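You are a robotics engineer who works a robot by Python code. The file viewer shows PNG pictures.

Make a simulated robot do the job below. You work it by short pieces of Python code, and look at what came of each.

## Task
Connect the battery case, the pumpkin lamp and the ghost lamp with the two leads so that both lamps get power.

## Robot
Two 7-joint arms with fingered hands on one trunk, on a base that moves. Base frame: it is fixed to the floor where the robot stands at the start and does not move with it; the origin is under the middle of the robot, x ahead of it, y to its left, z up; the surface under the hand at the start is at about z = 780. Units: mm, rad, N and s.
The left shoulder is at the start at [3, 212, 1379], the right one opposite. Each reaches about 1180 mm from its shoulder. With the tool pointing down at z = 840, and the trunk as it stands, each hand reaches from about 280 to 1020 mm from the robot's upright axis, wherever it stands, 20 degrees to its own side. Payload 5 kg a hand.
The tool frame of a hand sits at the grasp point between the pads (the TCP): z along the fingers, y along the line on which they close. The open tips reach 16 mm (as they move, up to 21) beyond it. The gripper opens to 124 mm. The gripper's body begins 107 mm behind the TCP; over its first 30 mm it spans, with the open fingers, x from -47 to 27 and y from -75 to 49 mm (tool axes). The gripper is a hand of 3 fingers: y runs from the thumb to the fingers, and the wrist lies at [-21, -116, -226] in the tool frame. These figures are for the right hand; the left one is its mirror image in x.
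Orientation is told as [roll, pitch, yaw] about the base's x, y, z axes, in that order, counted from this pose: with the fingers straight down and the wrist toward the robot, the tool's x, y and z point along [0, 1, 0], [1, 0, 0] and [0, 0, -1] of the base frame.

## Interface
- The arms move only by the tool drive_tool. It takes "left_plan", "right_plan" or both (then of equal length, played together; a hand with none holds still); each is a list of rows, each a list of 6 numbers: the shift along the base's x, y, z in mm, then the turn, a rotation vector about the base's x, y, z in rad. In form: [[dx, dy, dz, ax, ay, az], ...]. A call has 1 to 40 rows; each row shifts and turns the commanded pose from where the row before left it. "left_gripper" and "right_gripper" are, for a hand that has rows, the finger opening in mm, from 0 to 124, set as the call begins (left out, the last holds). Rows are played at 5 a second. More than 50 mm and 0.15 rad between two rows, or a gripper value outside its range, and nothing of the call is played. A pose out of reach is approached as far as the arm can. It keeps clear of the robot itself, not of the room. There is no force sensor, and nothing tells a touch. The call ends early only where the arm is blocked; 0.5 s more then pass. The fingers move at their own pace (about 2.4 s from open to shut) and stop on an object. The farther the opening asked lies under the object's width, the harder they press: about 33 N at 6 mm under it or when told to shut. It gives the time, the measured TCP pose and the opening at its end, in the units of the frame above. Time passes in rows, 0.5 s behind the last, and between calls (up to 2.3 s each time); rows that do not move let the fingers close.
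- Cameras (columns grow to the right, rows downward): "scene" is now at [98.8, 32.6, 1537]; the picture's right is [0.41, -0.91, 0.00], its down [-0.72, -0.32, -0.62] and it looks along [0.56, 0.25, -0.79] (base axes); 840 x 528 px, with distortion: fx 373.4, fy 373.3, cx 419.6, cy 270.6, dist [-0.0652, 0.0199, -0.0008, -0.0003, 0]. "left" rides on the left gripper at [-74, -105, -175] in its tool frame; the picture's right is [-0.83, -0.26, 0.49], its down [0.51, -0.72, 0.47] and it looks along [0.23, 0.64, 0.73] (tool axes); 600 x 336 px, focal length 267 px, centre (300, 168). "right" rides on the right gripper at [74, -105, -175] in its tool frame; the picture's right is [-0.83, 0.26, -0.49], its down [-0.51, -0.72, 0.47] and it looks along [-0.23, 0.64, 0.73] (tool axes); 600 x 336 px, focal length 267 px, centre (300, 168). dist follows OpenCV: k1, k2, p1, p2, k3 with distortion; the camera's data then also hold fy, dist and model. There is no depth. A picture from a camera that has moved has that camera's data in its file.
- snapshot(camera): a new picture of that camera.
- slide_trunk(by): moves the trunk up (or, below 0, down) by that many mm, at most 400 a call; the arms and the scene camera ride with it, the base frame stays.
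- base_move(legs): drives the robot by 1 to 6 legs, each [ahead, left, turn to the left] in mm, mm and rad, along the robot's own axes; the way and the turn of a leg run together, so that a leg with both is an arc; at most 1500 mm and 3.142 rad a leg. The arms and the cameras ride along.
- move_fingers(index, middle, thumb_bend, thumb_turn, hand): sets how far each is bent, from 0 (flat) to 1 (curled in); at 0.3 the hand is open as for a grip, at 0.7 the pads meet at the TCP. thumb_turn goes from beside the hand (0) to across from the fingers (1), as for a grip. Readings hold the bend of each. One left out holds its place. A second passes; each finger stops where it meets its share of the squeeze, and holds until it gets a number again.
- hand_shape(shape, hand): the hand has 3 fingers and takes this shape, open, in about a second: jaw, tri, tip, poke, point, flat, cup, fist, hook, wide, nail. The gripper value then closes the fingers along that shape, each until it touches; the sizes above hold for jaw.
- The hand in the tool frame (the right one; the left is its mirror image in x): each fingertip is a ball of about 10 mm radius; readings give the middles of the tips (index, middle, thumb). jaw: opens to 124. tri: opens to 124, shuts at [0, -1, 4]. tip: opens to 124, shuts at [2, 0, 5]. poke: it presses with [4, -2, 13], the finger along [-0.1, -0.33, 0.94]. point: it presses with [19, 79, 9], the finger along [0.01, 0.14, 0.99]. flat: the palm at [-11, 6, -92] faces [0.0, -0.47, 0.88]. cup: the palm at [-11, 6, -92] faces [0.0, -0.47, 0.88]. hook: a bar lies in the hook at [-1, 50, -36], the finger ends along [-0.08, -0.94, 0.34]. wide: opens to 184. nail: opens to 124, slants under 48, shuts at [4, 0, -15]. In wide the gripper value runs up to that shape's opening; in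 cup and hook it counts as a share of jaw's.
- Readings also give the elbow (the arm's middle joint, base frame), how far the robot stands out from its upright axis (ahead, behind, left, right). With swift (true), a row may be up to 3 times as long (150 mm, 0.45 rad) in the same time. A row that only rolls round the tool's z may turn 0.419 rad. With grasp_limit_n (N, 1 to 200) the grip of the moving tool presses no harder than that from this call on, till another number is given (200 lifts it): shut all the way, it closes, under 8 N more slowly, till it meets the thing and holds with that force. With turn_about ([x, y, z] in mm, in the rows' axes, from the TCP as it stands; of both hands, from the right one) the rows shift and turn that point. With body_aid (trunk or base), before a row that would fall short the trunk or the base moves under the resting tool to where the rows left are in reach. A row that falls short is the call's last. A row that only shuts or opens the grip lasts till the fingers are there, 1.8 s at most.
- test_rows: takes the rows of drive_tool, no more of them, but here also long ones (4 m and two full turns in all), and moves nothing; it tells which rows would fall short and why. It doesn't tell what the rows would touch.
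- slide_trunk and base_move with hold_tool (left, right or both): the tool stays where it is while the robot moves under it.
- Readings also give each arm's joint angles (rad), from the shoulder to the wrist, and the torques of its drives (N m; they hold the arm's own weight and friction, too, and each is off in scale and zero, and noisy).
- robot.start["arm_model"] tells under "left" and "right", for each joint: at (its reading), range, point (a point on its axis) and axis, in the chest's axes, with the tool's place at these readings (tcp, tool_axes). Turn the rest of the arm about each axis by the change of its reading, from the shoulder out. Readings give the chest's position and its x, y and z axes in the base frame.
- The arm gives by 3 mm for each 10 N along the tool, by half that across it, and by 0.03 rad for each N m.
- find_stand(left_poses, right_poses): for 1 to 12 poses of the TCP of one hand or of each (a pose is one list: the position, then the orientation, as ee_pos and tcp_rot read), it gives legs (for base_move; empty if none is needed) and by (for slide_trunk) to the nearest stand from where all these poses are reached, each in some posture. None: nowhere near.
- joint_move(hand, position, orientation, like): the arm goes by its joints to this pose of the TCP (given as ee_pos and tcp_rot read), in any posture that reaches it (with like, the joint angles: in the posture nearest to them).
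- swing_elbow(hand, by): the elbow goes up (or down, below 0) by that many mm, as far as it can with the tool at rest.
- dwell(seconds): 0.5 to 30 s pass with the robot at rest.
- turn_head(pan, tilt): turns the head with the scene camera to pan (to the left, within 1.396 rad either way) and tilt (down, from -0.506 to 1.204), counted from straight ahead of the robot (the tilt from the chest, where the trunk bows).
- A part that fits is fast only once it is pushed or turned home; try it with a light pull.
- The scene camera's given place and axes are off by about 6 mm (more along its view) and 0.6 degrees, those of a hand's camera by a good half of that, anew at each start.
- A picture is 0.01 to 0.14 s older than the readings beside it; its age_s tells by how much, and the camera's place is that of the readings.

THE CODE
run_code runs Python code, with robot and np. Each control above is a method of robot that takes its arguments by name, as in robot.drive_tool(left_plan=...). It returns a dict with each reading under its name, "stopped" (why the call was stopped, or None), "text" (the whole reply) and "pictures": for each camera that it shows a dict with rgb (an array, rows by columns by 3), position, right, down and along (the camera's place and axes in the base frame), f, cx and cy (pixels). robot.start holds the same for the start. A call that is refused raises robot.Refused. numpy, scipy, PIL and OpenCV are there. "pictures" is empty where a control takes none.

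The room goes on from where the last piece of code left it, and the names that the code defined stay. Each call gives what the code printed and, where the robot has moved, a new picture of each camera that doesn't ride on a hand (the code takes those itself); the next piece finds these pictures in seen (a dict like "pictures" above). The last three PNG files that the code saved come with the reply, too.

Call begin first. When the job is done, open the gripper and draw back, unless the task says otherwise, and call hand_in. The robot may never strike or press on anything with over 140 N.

Request:
begin()

```text
The code runs in /workdir/runs/start0.
clock: 0.0
left_ee_pos: [638.4, 211.0, 1069.0]
left_tcp_rot: [0.0, 0.0, 0.001]
left_finger_gap: 123.6
left_shape: jaw
left_bend: [0.3, 0.3, 0.3, 0.97]
left_fingertips: [[-9.5, 70.7, 3.4], [15.9, 70.8, 5.2], [0.6, -72.0, 2.3]]
left_joint angles: [0.552, 0.209, -0.093, 2.084, 0.19, -1.845, 0.188]
left_joint torques: [31.59, 3.8, 3.58, 9.74, 0.2, 1.43, 0.12]
left_elbow: [233.8, 308.8, 969.6]
right_ee_pos: [789.9, -50.9, 1069.1]
right_tcp_rot: [-0.001, 0.0, 0.001]
right_finger_gap: 123.5
right_shape: jaw
right_bend: [0.3, 0.3, 0.3, 0.97]
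right_fingertips: [[9.4, 71.1, 3.9], [-15.9, 71.6, 4.7], [0.1, -71.3, 2.3]]
right_joint angles: [0.92, 0.22, -0.559, 1.609, 0.269, -1.627, 0.553]
right_joint torques: [44.4, 0.49, 9.15, 13.36, -0.57, 1.25, 0.16]
right_elbow: [362.7, -300.0, 1075.4]
trunk travel left (down, up): [-563.0, 0.0]
robot x, y, heading: [1.9, -0.1, -0.003]
stands out: [885.0, 260.0, 378.0, 384.0]
chest position: [-16.8, -0.8, 1381.9]
chest axes: [[0.9931, 0.0, -0.1172], [0.0, 1.0, 0.0], [0.1172, 0.0, 0.9931]]
head pan, tilt: [0.426, 0.906]
at 0 s; pictures: scene
```

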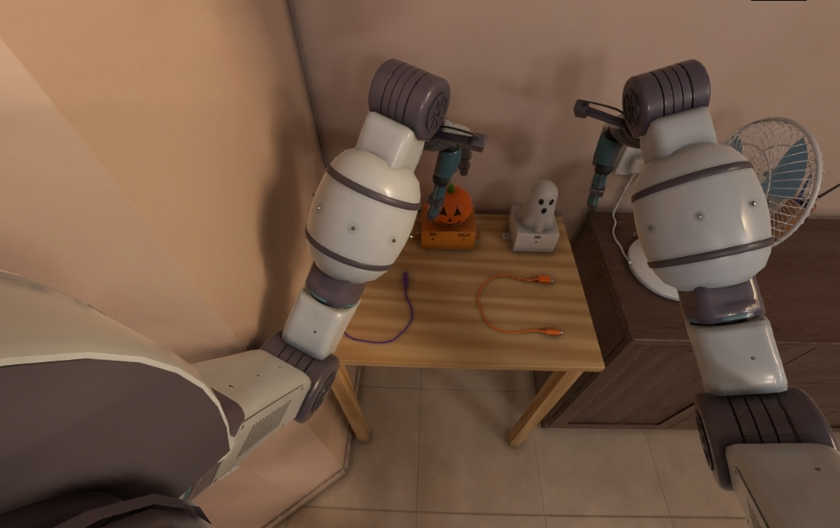

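```python
from PIL import Image
import cv2
print(robot.start.keys())
print(robot.start['arm_model'])
def save(p,name,scale=1):
    im=Image.fromarray(np.asarray(p['rgb']).astype(np.uint8))
    if scale!=1: im=im.resize((int(im.width*scale),int(im.height*scale)),Image.LANCZOS)
    im.save(name)
for c in ['left','right']:
    r=robot.snapshot(camera=c)
    p=r['pictures'][c]
    print({k:v for k,v in p.items() if k!='rgb'})
    save(p,c+'.png',2)
p=robot.start['pictures']['scene']
print({k:v for k,v in p.items() if k!='rgb'})
save(p,'scene.png',2)
```

```text
dict_keys(['stopped', 'text', 'clock', 'left_ee_pos', 'left_tcp_rot', 'left_finger_gap', 'left_shape', 'left_bend', 'left_fingertips', 'left_joint angles', 'left_joint torques', 'left_elbow', 'right_ee_pos', 'right_tcp_rot', 'right_finger_gap', 'right_shape', 'right_bend', 'right_fingertips', 'right_joint angles', 'right_joint torques', 'right_elbow', 'trunk travel left (down, up)', 'robot x, y, heading', 'stands out', 'chest position', 'chest axes', 'head pan, tilt', 'pictures', 'arm_model'])
{'left': {'at': [0.55117, 0.20892, -0.09198, 2.08375, 0.19076, -1.84516, 0.18815], 'range': [[-1.15192, 2.96706], [-0.40143, 2.56563], [-2.56563, 2.56563], [0.03491, 2.51327], [-2.86234, 2.86234], [-2.00713, 2.00713], [-3.00197, 3.00197]], 'point': [[20.0, 127.9, 0.0], [20.0, 211.7, 0.0], [93.5, 241.5, -119.6], [295.9, 307.7, -380.6], [397.2, 287.2, -277.7], [546.3, 233.1, -22.7], [584.3, 233.1, -62.5]], 'axis': [[0.0, -1.0, 0.0], [0.8519, 0.0, 0.5237], [-0.5123, -0.2073, 0.8334], [0.0299, -0.9741, -0.224], [-0.4965, 0.18, -0.8492], [-0.1351, -0.9824, -0.1292], [-0.6909, 0.0, 0.7229]], 'slides': [False, False, False, False, False, False, False], 'tcp': [687.6, 211.8, -233.2], 'tool_axes': [[-0.0001, 1.0, 0.0], [0.9932, 0.0001,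 0.1167], [0.1167, 0.0, -0.9932]]}, 'right': {'at': [0.91944, 0.21991, -0.55798, 1.60937, 0.26896, -1.6263, 0.55344], 'range': [[-1.15192, 2.96706], [-0.40143, 2.56563], [-2.56563, 2.56563], [0.03491, 2.51327], [-2.86234, 2.86234], [-2.00713, 2.00713], [-3.00197, 3.00197]], 'point': [[20.0, -128.0, 0.0], [20.0, -211.7, 0.0], [131.4, -243.0, -84.9], [413.1, -297.5, -261.3], [523.1, -230.5, -193.1], [696.0, -72.9, -4.8], [734.0, -72.9, -44.6]], 'axis': [[0.0, -1.0, 0.0], [-0.6062, 0.0, -0.7953], [0.7761, -0.2182, -0.5916], [0.1738, -0.8279, 0.5333], [0.5757, 0.5248, 0.627], [0.3799, -0.8507, 0.3633], [0.691, -0.0001, -0.7228]], 'slides': [False, False, False, False, False, False, False], 'tcp': [837.3, -51.6, -215.3], 'tool_axes': [[0.0002, 1.0, 0.0], [0.9931, -0.0002, 0.1169], [0.1169, 0.0, -0.9931]]}}
{'position': array([ 534.5,  138.5, 1243.6]), 'right': array([-0.2612, -0.8299, -0.493 ]), 'down': array([-0.7215,  0.5071, -0.4715]), 'along': array([ 0.6413,  0.2325, -0.7312]), 'f': 267.3, 'cx': 300.0, 'cy': 168.0, 'age_s': 0.033}
{'position': array([ 685.5,   21.9, 1244.7]), 'right': array([ 0.2612, -0.8304,  0.4921]), 'down': array([-0.7235, -0.506 , -0.4696]), 'along': array([ 0.639 , -0.2335, -0.7329]), 'f': 267.3, 'cx': 300.0, 'cy': 168.0, 'age_s': 0.045}
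{'position': array([  98.8,   32.6, 1537. ]), 'right': array([ 0.4127, -0.9109,  0.    ]), 'down': array([-0.7169, -0.3248, -0.6169]), 'along': array([ 0.562 ,  0.2546, -0.787 ]), 'f': 373.4, 'cx': 419.6, 'cy': 270.6, 'fy': 373.3, 'dist': array([-0.0652,  0.0199, -0.0008, -0.0003,  0.    ]), 'model': 'radial', 'age_s': 0.031}
at 0 s; pictures: left.png, right.png, scene.png
```

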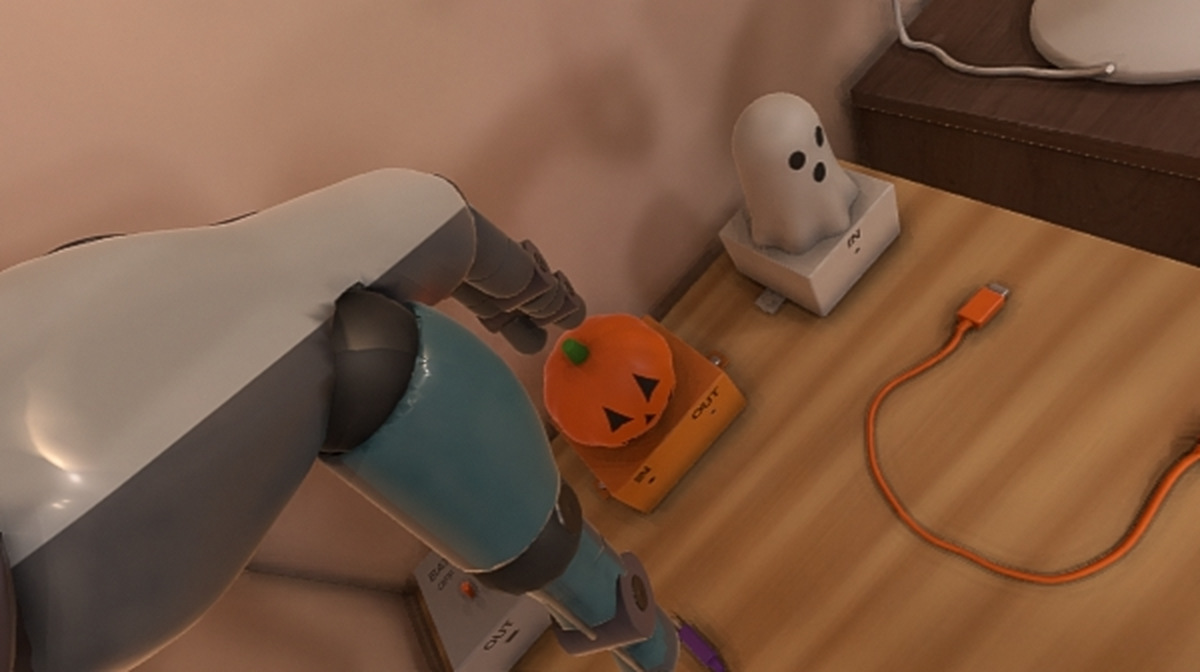

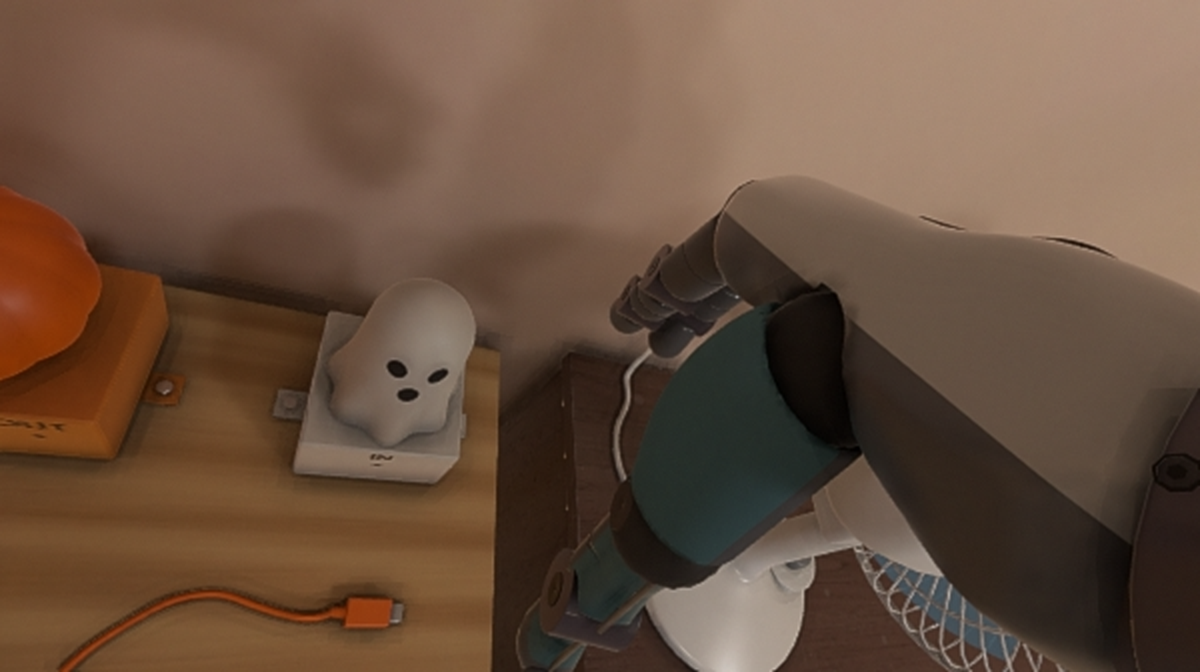

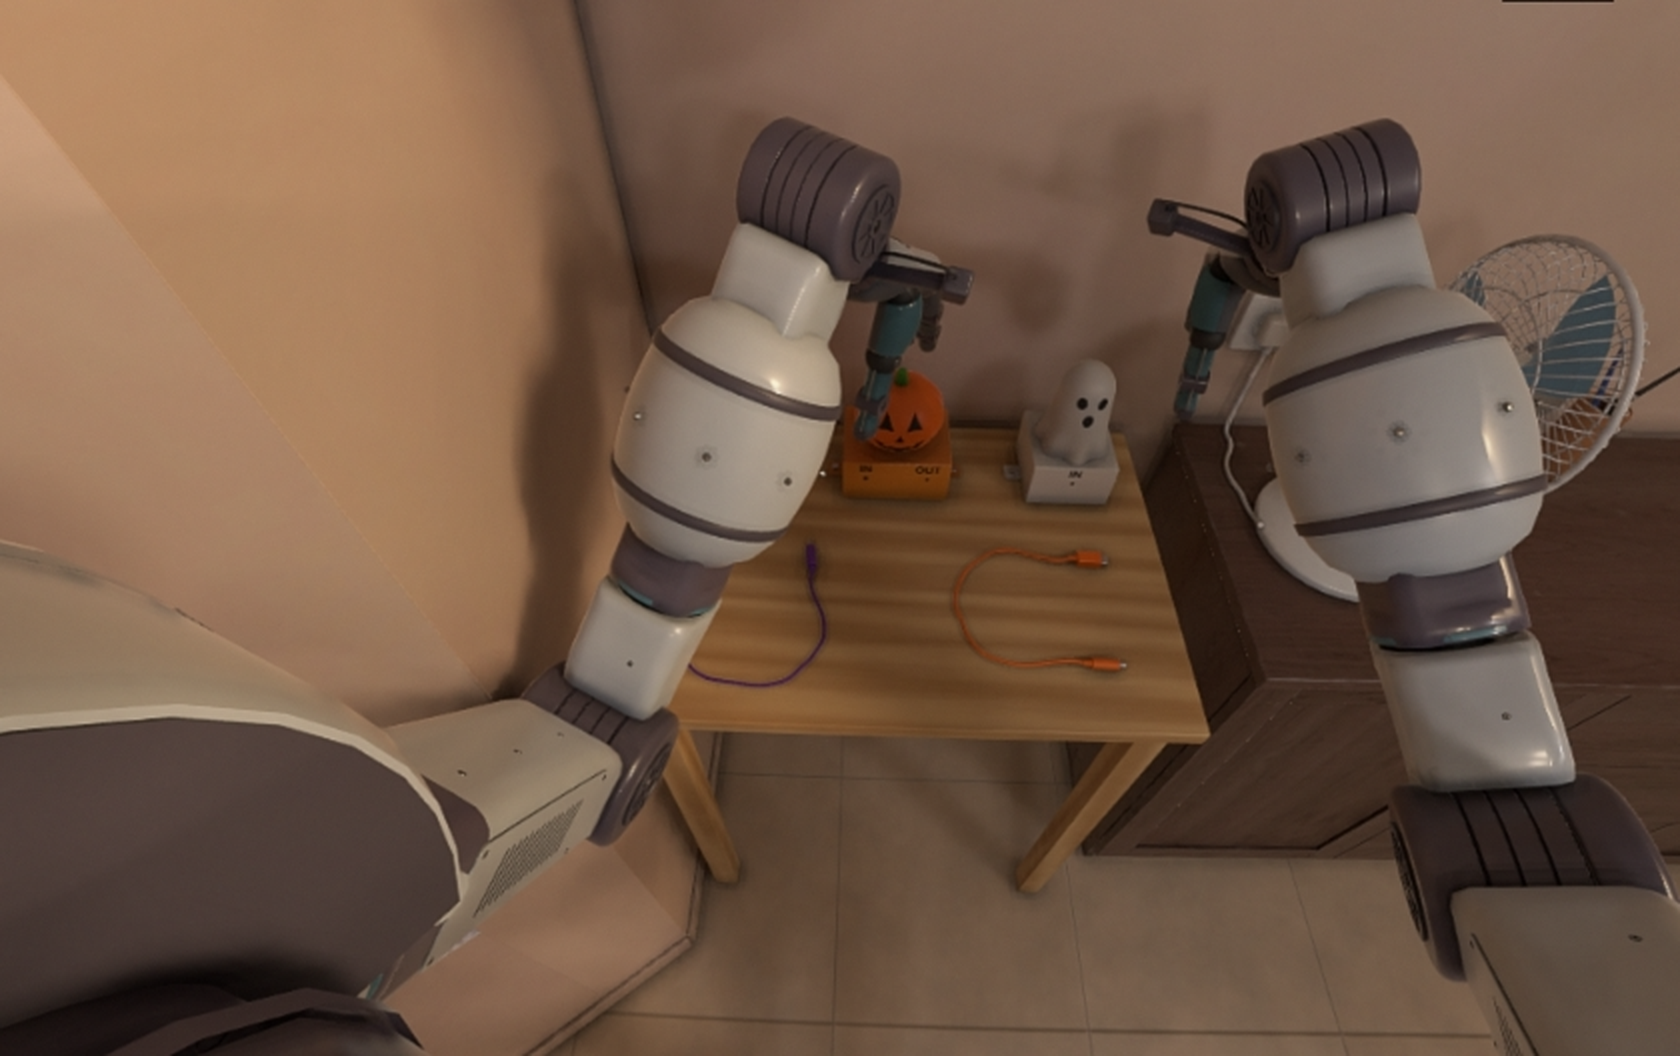

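```python
from scipy.spatial.transform import Rotation as Rot
np.set_printoptions(precision=2,suppress=True,linewidth=160)
def ray(p,u,v):
    if 'dist' in p and p['dist'] is not None:
        K=np.array([[p['f'],0,p['cx']],[0,p.get('fy',p['f']),p['cy']],[0,0,1.]])
        x,y=cv2.undistortPoints(np.array([[[u,v]]],float),K,np.array(p['dist'],float))[0,0]
    else:
        x=(u-p['cx'])/p['f'];y=(v-p['cy'])/p['f']
    d=np.array(p['along'])+x*np.array(p['right'])+y*np.array(p['down'])
    return np.array(p['position'],float),d/np.linalg.norm(d)
def onz(p,u,v,z=780):
    o,d=ray(p,u,v); return o+d*(z-o[2])/d[2]
def proj(p,X):
    X=np.atleast_2d(np.array(X,float))-np.array(p['position'])
    c=np.stack([X@p['right'],X@p['down'],X@p['along']],1)
    x=c[:,0]/c[:,2];y=c[:,1]/c[:,2]
    if 'dist' in p and p['dist'] is not None:
        k1,k2,p1,p2,k3=p['dist'];r2=x*x+y*y
        s=1+k1*r2+k2*r2**2+k3*r2**3
        x,y=x*s+2*p1*x*y+p2*(r2+2*x*x),y*s+p1*(r2+2*y*y)+2*p2*x*y
    return np.squeeze(np.stack([x*p['f']+p['cx'],y*p.get('fy',p['f'])+p['cy']],1))
def tri(obs):
    A=np.zeros((3,3));b=np.zeros(3)
    for p,u,v in obs:
        o,d=ray(p,u,v);M=np.eye(3)-np.outer(d,d);A+=M;b+=M@o
    X=np.linalg.solve(A,b)
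    return X,[np.round(proj(p,X)-[u,v],1) for p,u,v in obs]
S0=robot.start['pictures']['scene']
for n,(u,v) in dict(FR=(1208,735),BR=(1122,433),FL=(680,727),ghostL=(1027,502),ghostR=(1108,504),pumpL=(845,497),pumpR=(947,499),orA=(1090,559),orB=(1105,664),pur=(811,560),Bk=(960,430)).items():
    print(n,onz(S0,u/2,v/2))
for n,(u,v) in dict(wallcorner=(690,940),w2=(480,1050),w3=(715,760),legL=(725,880),legR=(1030,890),cab=(1085,852),cab2=(1480,860)).items():
    print(n,onz(S0,u/2,v/2,0))
```

```text
FR [ 560.65 -198.75  780.  ]
BR [994.97 -17.91 780.  ]
FL [334.86 329.   780.  ]
ghostL [805.14  74.37 780.  ]
ghostR [847.52 -27.31 780.  ]
pumpL [711.74 301.67 780.  ]
pumpR [765.36 174.8  780.  ]
orA [744.87 -25.44 780.  ]
orB [601.88 -75.48 780.  ]
pur [597.18 297.49 780.  ]
Bk [900.64 201.8  780.  ]
wallcorner [217.37 392.48   0.  ]
w2 [-93.28 634.6    0.  ]
w3 [544.52 526.22   0.  ]
legL [339.2 385.9   0. ]
legR [ 565.38 -162.57    0.  ]
cab [ 679.53 -243.91    0.  ]
cab2 [ 982.79 -995.33    0.  ]
at 0 s; pictures: none, as the robot has not moved
```

```python
TH=0.40
U=np.array([np.cos(TH),np.sin(TH),0]);V=np.array([-np.sin(TH),np.cos(TH),0]);Z=np.array([0,0,1.])
RT=np.stack([U,V,Z],1)
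def T(X): return np.array(X,float)@RT      # base -> table axes
def B(x): return RT@np.array(x,float)
r=robot.turn_head(pan=1.1,tilt=0.6); SL=r['pictures']['scene']; save(SL,'a.png',1.5)
r=robot.turn_head(pan=-0.4,tilt=0.6); SR=r['pictures']['scene']; save(SR,'b.png',1.5)
r=robot.turn_head(pan=0.4,tilt=0.8); 
print(r['text'])
```

```text
Traceback (most recent call last):
  File "code3", line 7, in <module>
    r=robot.turn_head(pan=1.1,tilt=0.6); SL=r['pictures']['scene']; save(SL,'a.png',1.5)
                                            ~~~~~~~~~~~~~^^^^^^^^^
KeyError: 'scene'
at 1 s; pictures: scene
```

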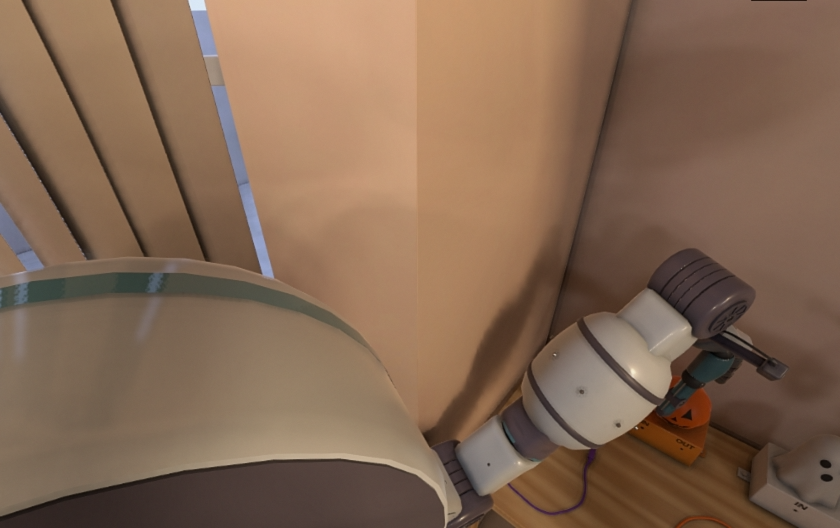

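```python
def snap(c): return robot.snapshot(camera=c)['pictures'][c]
SL=snap('scene')
r=robot.turn_head(pan=-0.5,tilt=0.6); SR=snap('scene'); save(SR,'b.png',1.5)
r=robot.turn_head(pan=-1.3,tilt=0.8); SR2=snap('scene'); save(SR2,'c.png',1.2)
r=robot.turn_head(pan=0.4,tilt=0.8); 
print(r['text'])
```

```text
clock: 7.2
left_ee_pos: [638.4, 211.0, 1068.9]
left_tcp_rot: [0.0, 0.0, 0.001]
left_finger_gap: 123.6
left_shape: jaw
left_bend: [0.3, 0.3, 0.3, 0.97]
left_fingertips: [[-9.5, 70.7, 3.4], [15.9, 70.8, 5.2], [0.6, -72.0, 2.3]]
left_joint angles: [0.552, 0.209, -0.093, 2.084, 0.19, -1.845, 0.188]
left_joint torques: [31.8, 4.19, 3.88, 9.63, 0.22, 1.45, 0.09]
left_elbow: [233.8, 308.8, 969.6]
right_ee_pos: [789.9, -50.9, 1069.1]
right_tcp_rot: [-0.001, 0.0, 0.001]
right_finger_gap: 123.9
right_shape: jaw
right_bend: [0.3, 0.3, 0.3, 0.97]
right_fingertips: [[9.4, 71.1, 3.9], [-15.9, 71.6, 4.7], [0.1, -71.3, 2.3]]
right_joint angles: [0.92, 0.22, -0.559, 1.609, 0.269, -1.627, 0.553]
right_joint torques: [44.38, -0.09, 8.78, 13.38, -0.56, 1.24, 0.23]
right_elbow: [362.7, -300.0, 1075.4]
trunk travel left (down, up): [-563.0, 0.0]
robot x, y, heading: [1.9, -0.1, -0.003]
stands out: [885.0, 260.0, 378.0, 384.0]
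chest position: [-16.8, -0.8, 1381.9]
chest axes: [[0.9931, 0.0, -0.1172], [0.0, 1.0, 0.0], [0.1172, 0.0, 0.9931]]
head pan, tilt: [0.4, 0.799]
at 7 s; pictures: scene, b.png, c.png
```

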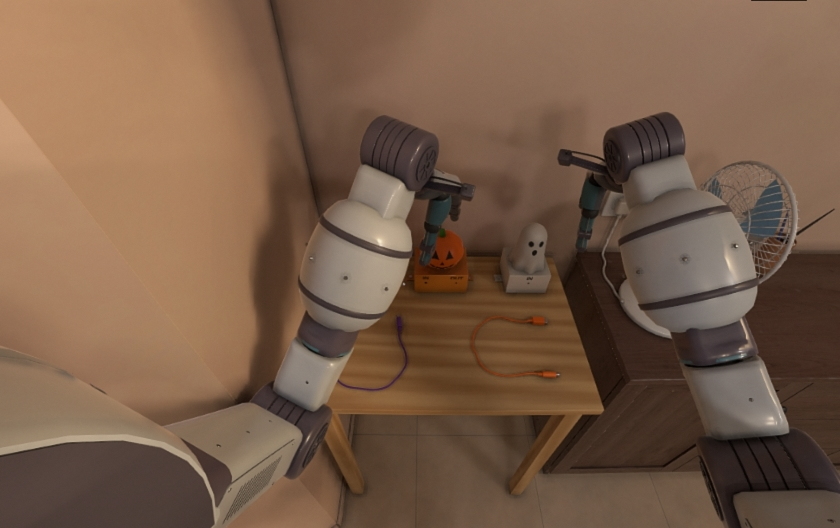

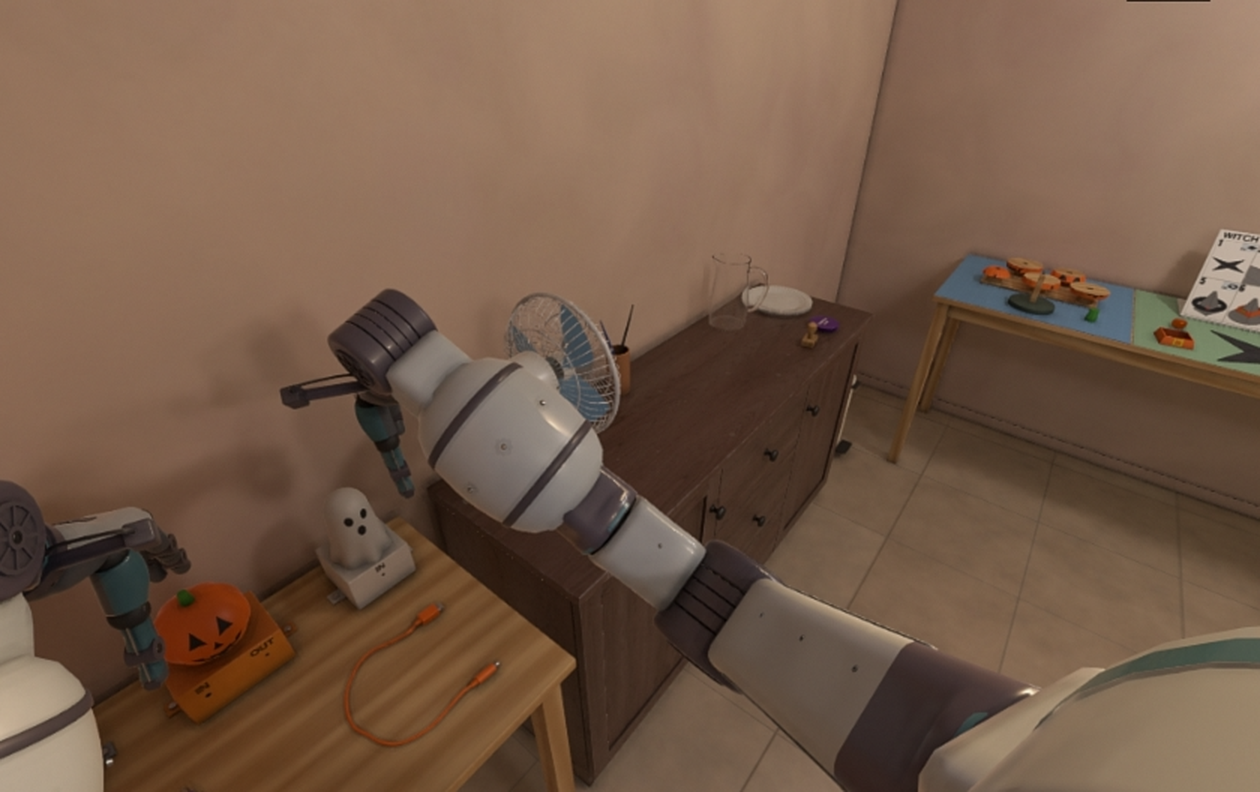

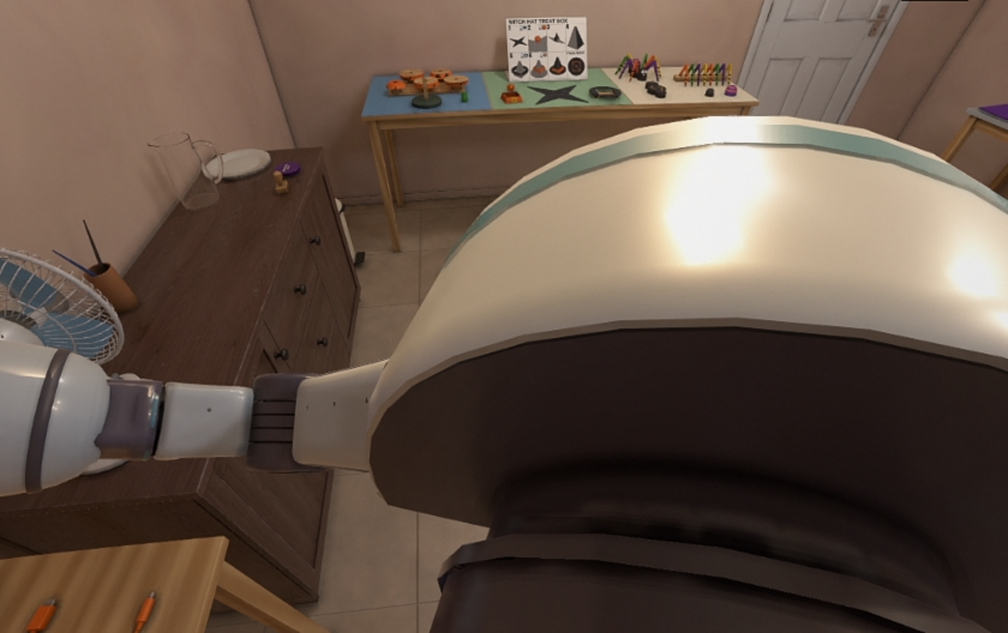

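```python
R0=np.array([[0,1,0],[1,0,0],[0,0,-1.]]).T
ST={'r':r}
def upd(r):
    if 'left_ee_pos' in r: ST['r']=r
    if r.get('stopped'): print('STOPPED:',r['stopped'])
    return r
def pose(h,r=None):
    r=r or ST['r']
    return np.array(r[h+'_ee_pos'],float), Rot.from_euler('xyz',r[h+'_tcp_rot']).as_matrix()@R0
def rpy(R): return Rot.from_matrix(R@R0.T).as_euler('xyz')
def Rz(a): return Rot.from_rotvec([0,0,a]).as_matrix()
def Rax(ax,a): return Rot.from_rotvec(np.array(ax,float)/np.linalg.norm(ax)*a).as_matrix()
def rows_to(p0,Ra,p1,Rb,step=30,astep=0.1,n=None):
    d=np.array(p1,float)-p0; w=Rot.from_matrix(Rb@Ra.T).as_rotvec()
    if n is None: n=int(max(1,np.ceil(np.linalg.norm(d)/step),np.ceil(np.linalg.norm(w)/astep)))
    return [list(map(float,np.r_[d/n,w/n]))]*n
def drive(h,rows,grip=None,**kw):
    r=None
    for i in range(0,len(rows),40):
        a={h+'_plan':rows[i:i+40]}
        if grip is not None: a[h+'_gripper']=grip
        r=upd(robot.drive_tool(**a,**kw))
        if r.get('stopped'): break
    return r
def go(h,p1,Rb=None,step=30,astep=0.1,grip=None,**kw):
    p0,Ra=pose(h)
    if Rb is None: Rb=Ra
    r=drive(h,rows_to(p0,Ra,p1,Rb,step,astep),grip,**kw)
    p,R=pose(h)
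    print(h,'T',T(p),'err',T(p-np.array(p1)),'aerr %.3f'%np.linalg.norm(Rot.from_matrix(R@Rb.T).as_rotvec()),'elbowT',T(r[h+'_elbow']),'gap',r[h+'_finger_gap'])
    return r
def test(h,p1,Rb):
    p0,Ra=pose(h)
    r=robot.test_rows(**{h+'_plan':rows_to(p0,Ra,p1,Rb,45,0.14)[:40]})
    return r['text']
# cabinet height / fan
o,d=ray(S0,1265/2,680/2); 
for z in (700,750,800,850): print(z,T(onz(S0,1265/2,680/2,z)), T(onz(S0,1290/2,560/2,z)))
print(test('left',[420,220,1050],R0))
r=go('left',[420,220,1050],R0)
print(r['text'])
```

```text
700 [ 549.48 -537.13  700.  ] [ 741.5  -636.18  700.  ]
750 [ 522.85 -505.55  750.  ] [ 703.4  -598.68  750.  ]
800 [ 496.22 -473.97  800.  ] [ 665.3  -561.18  800.  ]
850 [ 469.59 -442.39  850.  ] [ 627.2  -523.68  850.  ]
left hand would fall short: row 5 (row 5: joint 4 at its end (1 is at the shoulder); short by 40.0 mm and 0.0 rad; the last pose is in reach with the trunk moved by -400.0 mm; with body_aid the robot looks for a place from which the rows are in reach)
left fingertips at the last pose, as now bent (base frame): [[491.0, 212.0, 1046.0], [491.0, 237.0, 1045.0], [348.0, 221.0, 1048.0]]
left T [ 507.88   23.59 1053.5 ] err [ 35.36 -15.49   3.5 ] aerr 0.002 elbowT [211.27 266.79 922.9 ] gap 123.8
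clock: 9.0
left_ee_pos: [458.6, 219.5, 1053.5]
left_tcp_rot: [0.0, -0.002, 0.001]
left_finger_gap: 123.8
left_shape: jaw
left_bend: [0.3, 0.3, 0.3, 0.97]
left_fingertips: [[-9.5, 70.7, 3.4], [16.4, 71.9, 5.5], [0.6, -72.0, 2.3]]
left_joint angles: [0.237, 0.246, -0.017, 2.512, 0.218, -1.958, 0.225]
left_joint torques: [18.61, 5.81, 2.79, 7.91, 0.19, 1.43, 0.07]
left_elbow: [90.7, 328.0, 922.9]
left hand out of reach, approached as far as the arm can: row 7 (row 7: joint 4 at its end (1 is at the shoulder); short by 10.0 mm and 0.0 rad)
right_ee_pos: [790.1, -50.9, 1069.1]
right_tcp_rot: [-0.001, 0.0, 0.001]
right_finger_gap: 123.9
right_shape: jaw
right_bend: [0.3, 0.3, 0.3, 0.97]
right_fingertips: [[9.4, 71.1, 3.9], [-15.9, 71.6, 4.7], [0.1, -71.3, 2.3]]
right_joint angles: [0.92, 0.22, -0.559, 1.609, 0.269, -1.627, 0.553]
right_joint torques: [44.13, 0.56, 8.8, 13.32, -0.68, 1.31, 0.15]
right_elbow: [362.7, -300.0, 1075.4]
left joints allow a turn about the tool's z of: [4.363, 0.0]
trunk travel left (down, up): [-563.0, 0.0]
robot x, y, heading: [1.9, -0.1, -0.003]
stands out: [885.0, 260.0, 399.0, 384.0]
chest position: [-16.5, -0.8, 1381.9]
chest axes: [[0.9931, 0.0, -0.1173], [0.0, 1.0, 0.0], [0.1173, 0.0, 0.9931]]
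head pan, tilt: [0.4, 0.799]
at 9 s; pictures: scene
```

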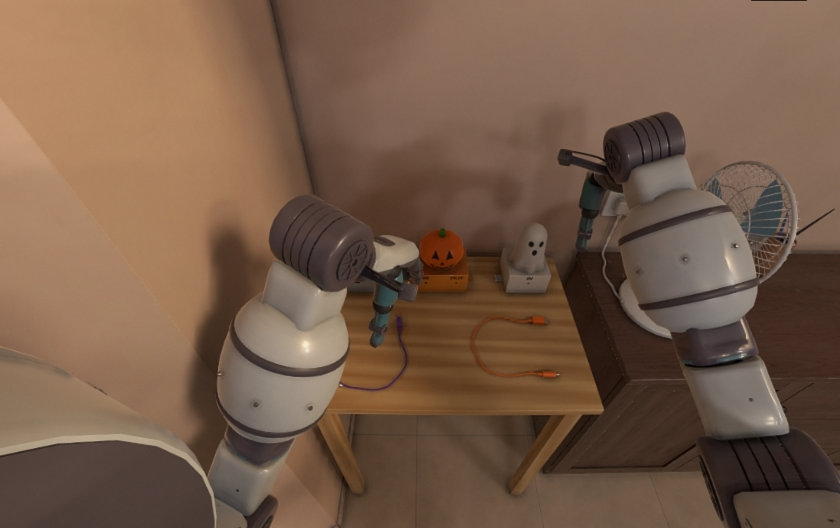

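```python
CAM={'right':dict(p=np.array([74,-105,-175.]),r=np.array([-0.83,0.26,-0.49]),d=np.array([-0.51,-0.72,0.47]),a=np.array([-0.23,0.64,0.73])),
     'left':dict(p=np.array([-74,-105,-175.]),r=np.array([-0.83,-0.26,0.49]),d=np.array([0.51,-0.72,0.47]),a=np.array([0.23,0.64,0.73]))}
for h in ['left','right']:
    p=snap(h); P,R=pose(h)
    CAM[h]=dict(p=R.T@(p['position']-P),r=R.T@p['right'],d=R.T@p['down'],a=R.T@p['along'])
    print(h,CAM[h])
    if h=='left': L1=p; save(p,'left.png',2)
def vcam(h,P,R):
    c=CAM[h]; return dict(position=P+R@c['p'],right=R@c['r'],down=R@c['d'],along=R@c['a'],f=267.3,cx=300.,cy=168.)
Rt=Rz(TH)@R0
tgt=B([600,-230,960])
print(test('right',tgt,Rz(TH+0.3)@R0))
c=vcam('right',tgt,Rz(TH+0.3)@R0); print(T(c['position']))
for n,X in dict(bat=[780,130,800],pin=[772,-30,800],pout=[772,-110,800],g=[770,-295,800]).items(): print(n,proj(c,B(X)))
```

```text
left {'p': array([ -73.5 , -103.92, -174.91]), 'r': array([-0.83, -0.26,  0.49]), 'd': array([ 0.51, -0.72,  0.47]), 'a': array([0.23, 0.64, 0.73])}
right {'p': array([  72.73, -104.33, -175.67]), 'r': array([-0.83,  0.26, -0.49]), 'd': array([-0.5 , -0.72,  0.47]), 'a': array([-0.23,  0.64,  0.73])}
every row is in reach
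right fingertips at the last pose, as now bent (base frame): [[690.0, 73.0, 956.0], [707.0, 55.0, 955.0], [586.0, -25.0, 958.0]]
[ 478.84 -191.35 1135.67]
bat [150.23  28.64]
pin [217.58  98.99]
pout [252.75 133.06]
g [331.95 211.04]
at 9 s; pictures: scene, left.png
```

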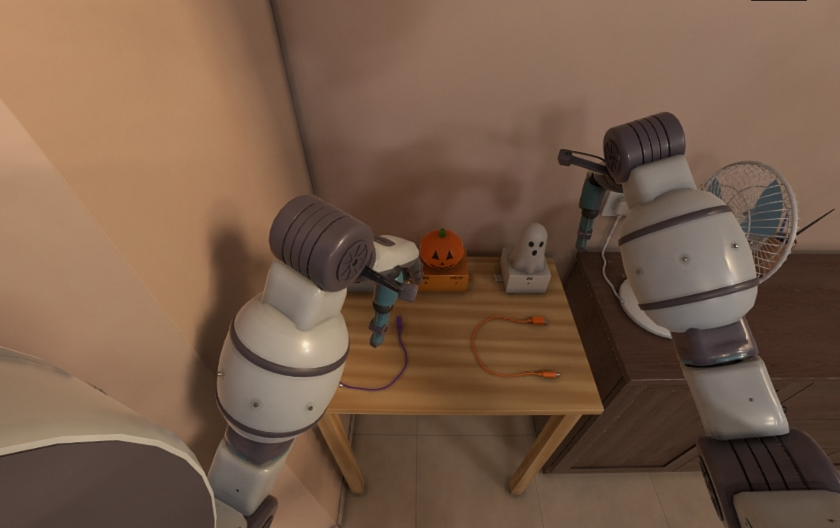

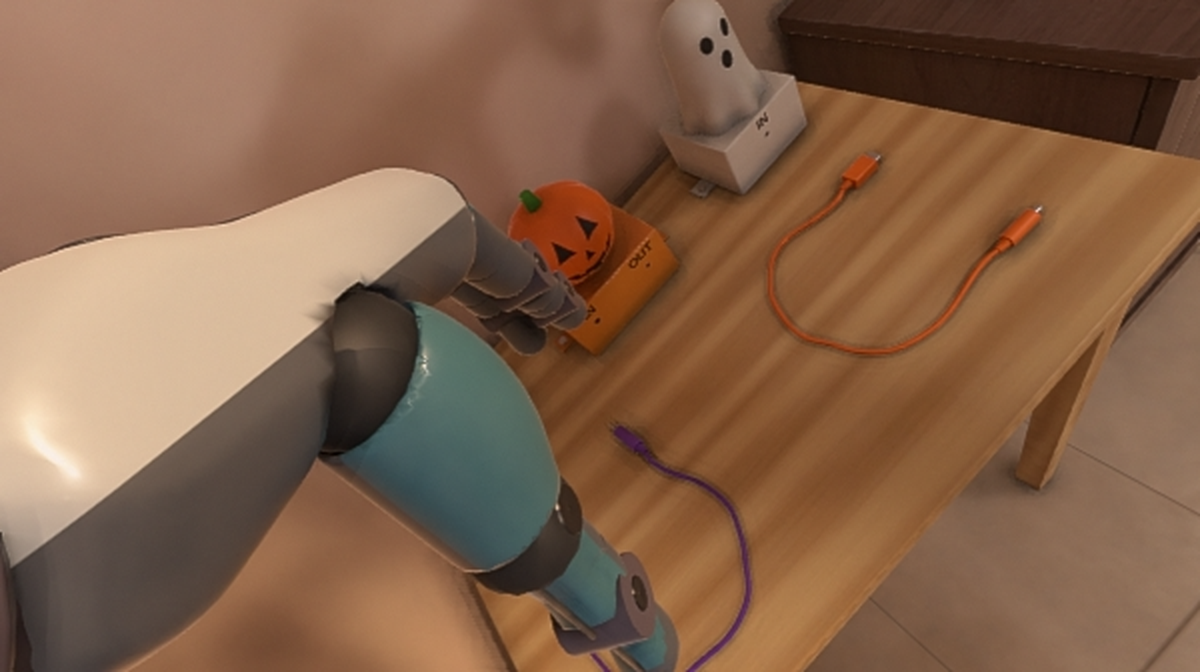

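```python
r=go('right',tgt,Rz(TH+0.3)@R0)
R1=snap('right'); save(R1,'right.png',2.5)
```

```text
right T [ 599.85 -230.6   962.9 ] err [-0.15 -0.6   2.9 ] aerr 0.009 elbowT [ 114.72 -428.17 1003.5 ] gap 123.9
at 11 s; pictures: scene, right.png
```

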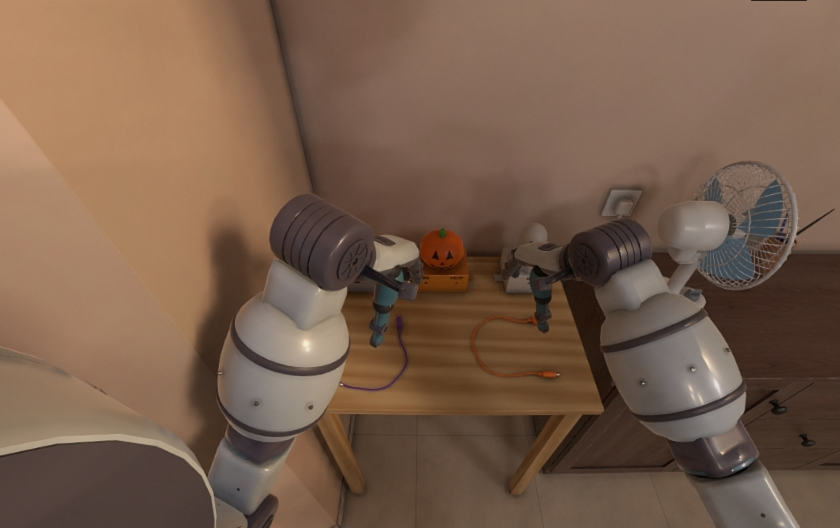

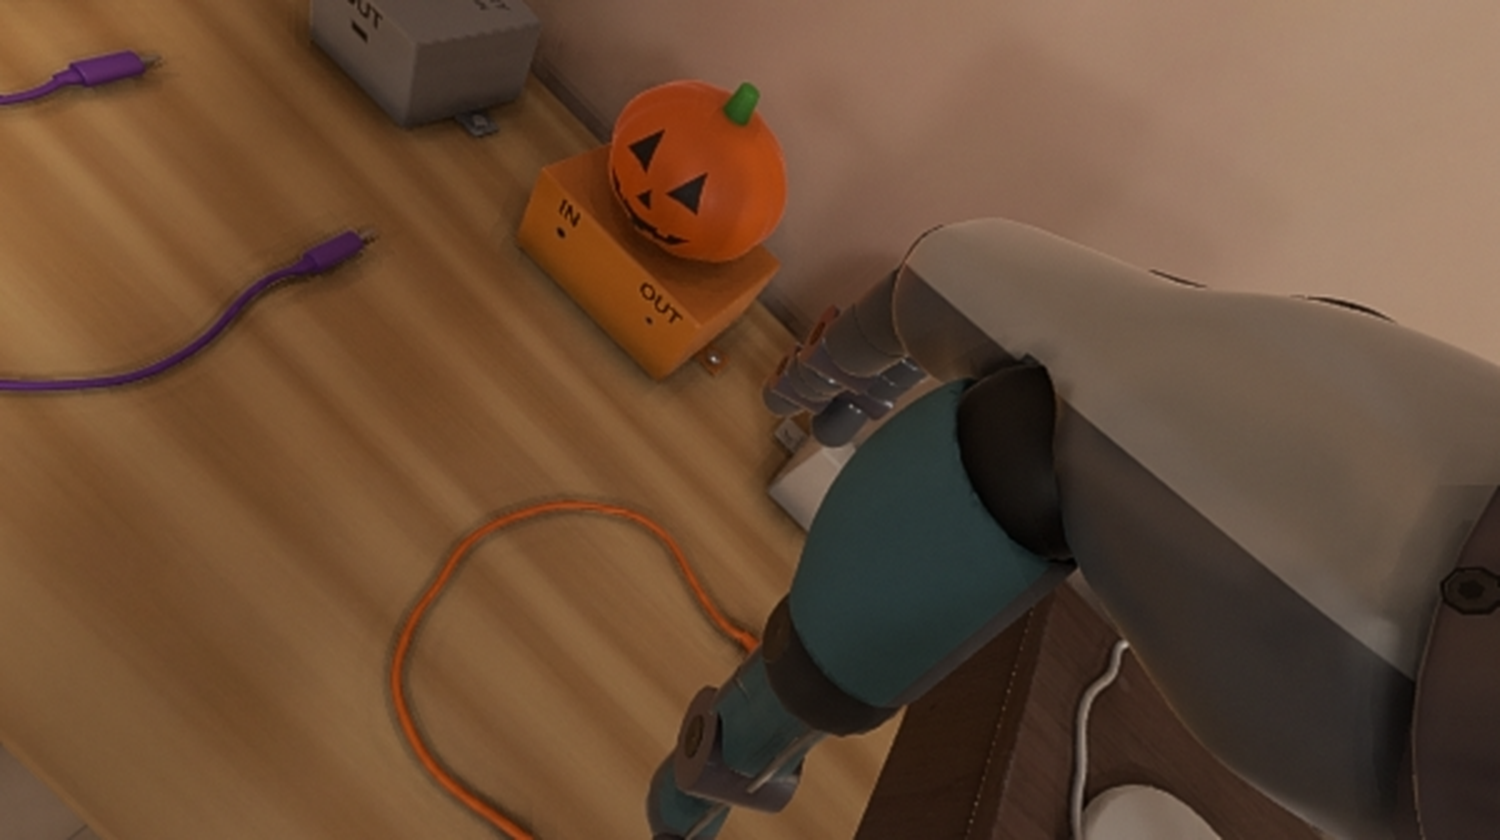

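```python
for n,(u,v) in dict(purL=(110,68),purR=(335,252),batc=(408,128),batL=(312,35),pL=(517,243),pR=(658,380)).items(): print(n,T(onz(R1,u/2.5,v/2.5,782)))
r=upd(robot.base_move(legs=[[60,-116,0],[0,0,0.403]]))
print(r['text'])
r=upd(robot.turn_head(pan=0.1,tilt=0.8))
```

```text
purL [660.29 185.12 782.  ]
purR [674.24  33.76 782.  ]
batc [780.47  97.88 782.  ]
batL [780.25 185.99 782.  ]
pL [774.66  -9.94 782.  ]
pR [ 774.66 -143.47  782.  ]
clock: 13.9
left_ee_pos: [394.3, 268.5, 1053.9]
left_tcp_rot: [-0.001, 0.001, 0.405]
left_finger_gap: 123.8
left_shape: jaw
left_bend: [0.3, 0.3, 0.3, 0.97]
left_fingertips: [[-9.5, 70.7, 3.4], [16.4, 71.9, 5.5], [0.6, -72.0, 2.3]]
left_joint angles: [0.239, 0.244, -0.017, 2.51, 0.22, -1.962, 0.225]
left_joint torques: [18.85, 5.58, 2.23, 7.69, -0.01, 1.3, 0.03]
left_elbow: [18.0, 225.3, 920.0]
right_ee_pos: [641.4, 157.4, 962.5]
right_tcp_rot: [-0.004, 0.0, 1.1]
right_finger_gap: 123.9
right_shape: jaw
right_bend: [0.3, 0.3, 0.3, 0.97]
right_fingertips: [[9.4, 71.1, 3.9], [-15.9, 71.6, 4.7], [0.1, -71.3, 2.3]]
right_joint angles: [0.684, 0.337, -0.658, 1.852, 0.592, -1.414, 0.11]
right_joint torques: [35.04, 1.63, 10.21, 14.25, 0.04, 1.45, 0.11]
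right_elbow: [451.1, -326.6, 1006.2]
trunk travel left (down, up): [-563.0, 0.0]
robot x, y, heading: [60.0, -114.2, 0.407]
stands out: [733.0, 260.0, 398.0, 437.0]
chest position: [45.3, -121.4, 1381.7]
chest axes: [[0.9125, 0.392, -0.1173], [-0.3947, 0.9188, 0.0004], [0.1079, 0.046, 0.9931]]
head pan, tilt: [0.4, 0.799]
at 15 s; pictures: scene
```

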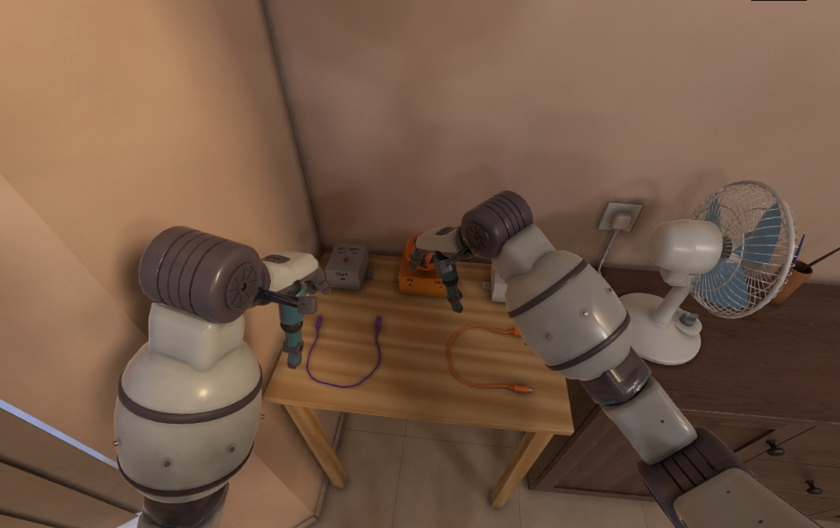

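```python
r=upd(robot.hand_shape(shape='nail',hand='right'))
print([l for l in r['text'].split('\n') if l.startswith('right')])
r=drive('right',[[0]*6]*2,grip=20)
r=upd(robot.dwell(seconds=1.5))
print([l for l in r['text'].split('\n') if l.startswith('right')])
save(snap('right'),'right.png',2.5)
save(snap('left'),'left.png',2.5)
```

```text
['right_ee_pos: [641.0, 157.5, 962.4]', 'right_tcp_rot: [-0.003, 0.0, 1.101]', 'right_finger_gap: 116.2', 'right_shape: nail', 'right_bend: [0.31, 0.91, 0.3, 0.97]', 'right_fingertips: [[0.5, 71.1, 3.5], [-12.6, -3.8, -52.5], [0.1, -71.3, 2.3]]', 'right_joint angles: [0.684, 0.337, -0.658, 1.852, 0.592, -1.412, 0.11]', 'right_joint torques: [34.71, 1.76, 10.04, 13.85, -0.14, 1.31, 0.09]', 'right_elbow: [451.1, -326.6, 1006.2]']
['right_ee_pos: [641.1, 157.5, 962.3]', 'right_tcp_rot: [-0.003, 0.0, 1.101]', 'right_finger_gap: 19.5', 'right_shape: nail', 'right_bend: [0.72, 0.93, 0.5, 1.0]', 'right_fingertips: [[5.7, 20.5, -14.6], [-12.6, -3.8, -57.4], [3.8, -21.4, -16.7]]', 'right_joint angles: [0.684, 0.337, -0.658, 1.852, 0.592, -1.412, 0.11]', 'right_joint torques: [35.5, 1.32, 10.05, 13.66, -0.07, 1.34, 0.14]', 'right_elbow: [451.1, -326.6, 1006.2]']
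at 20 s; pictures: scene, right.png, left.png
```

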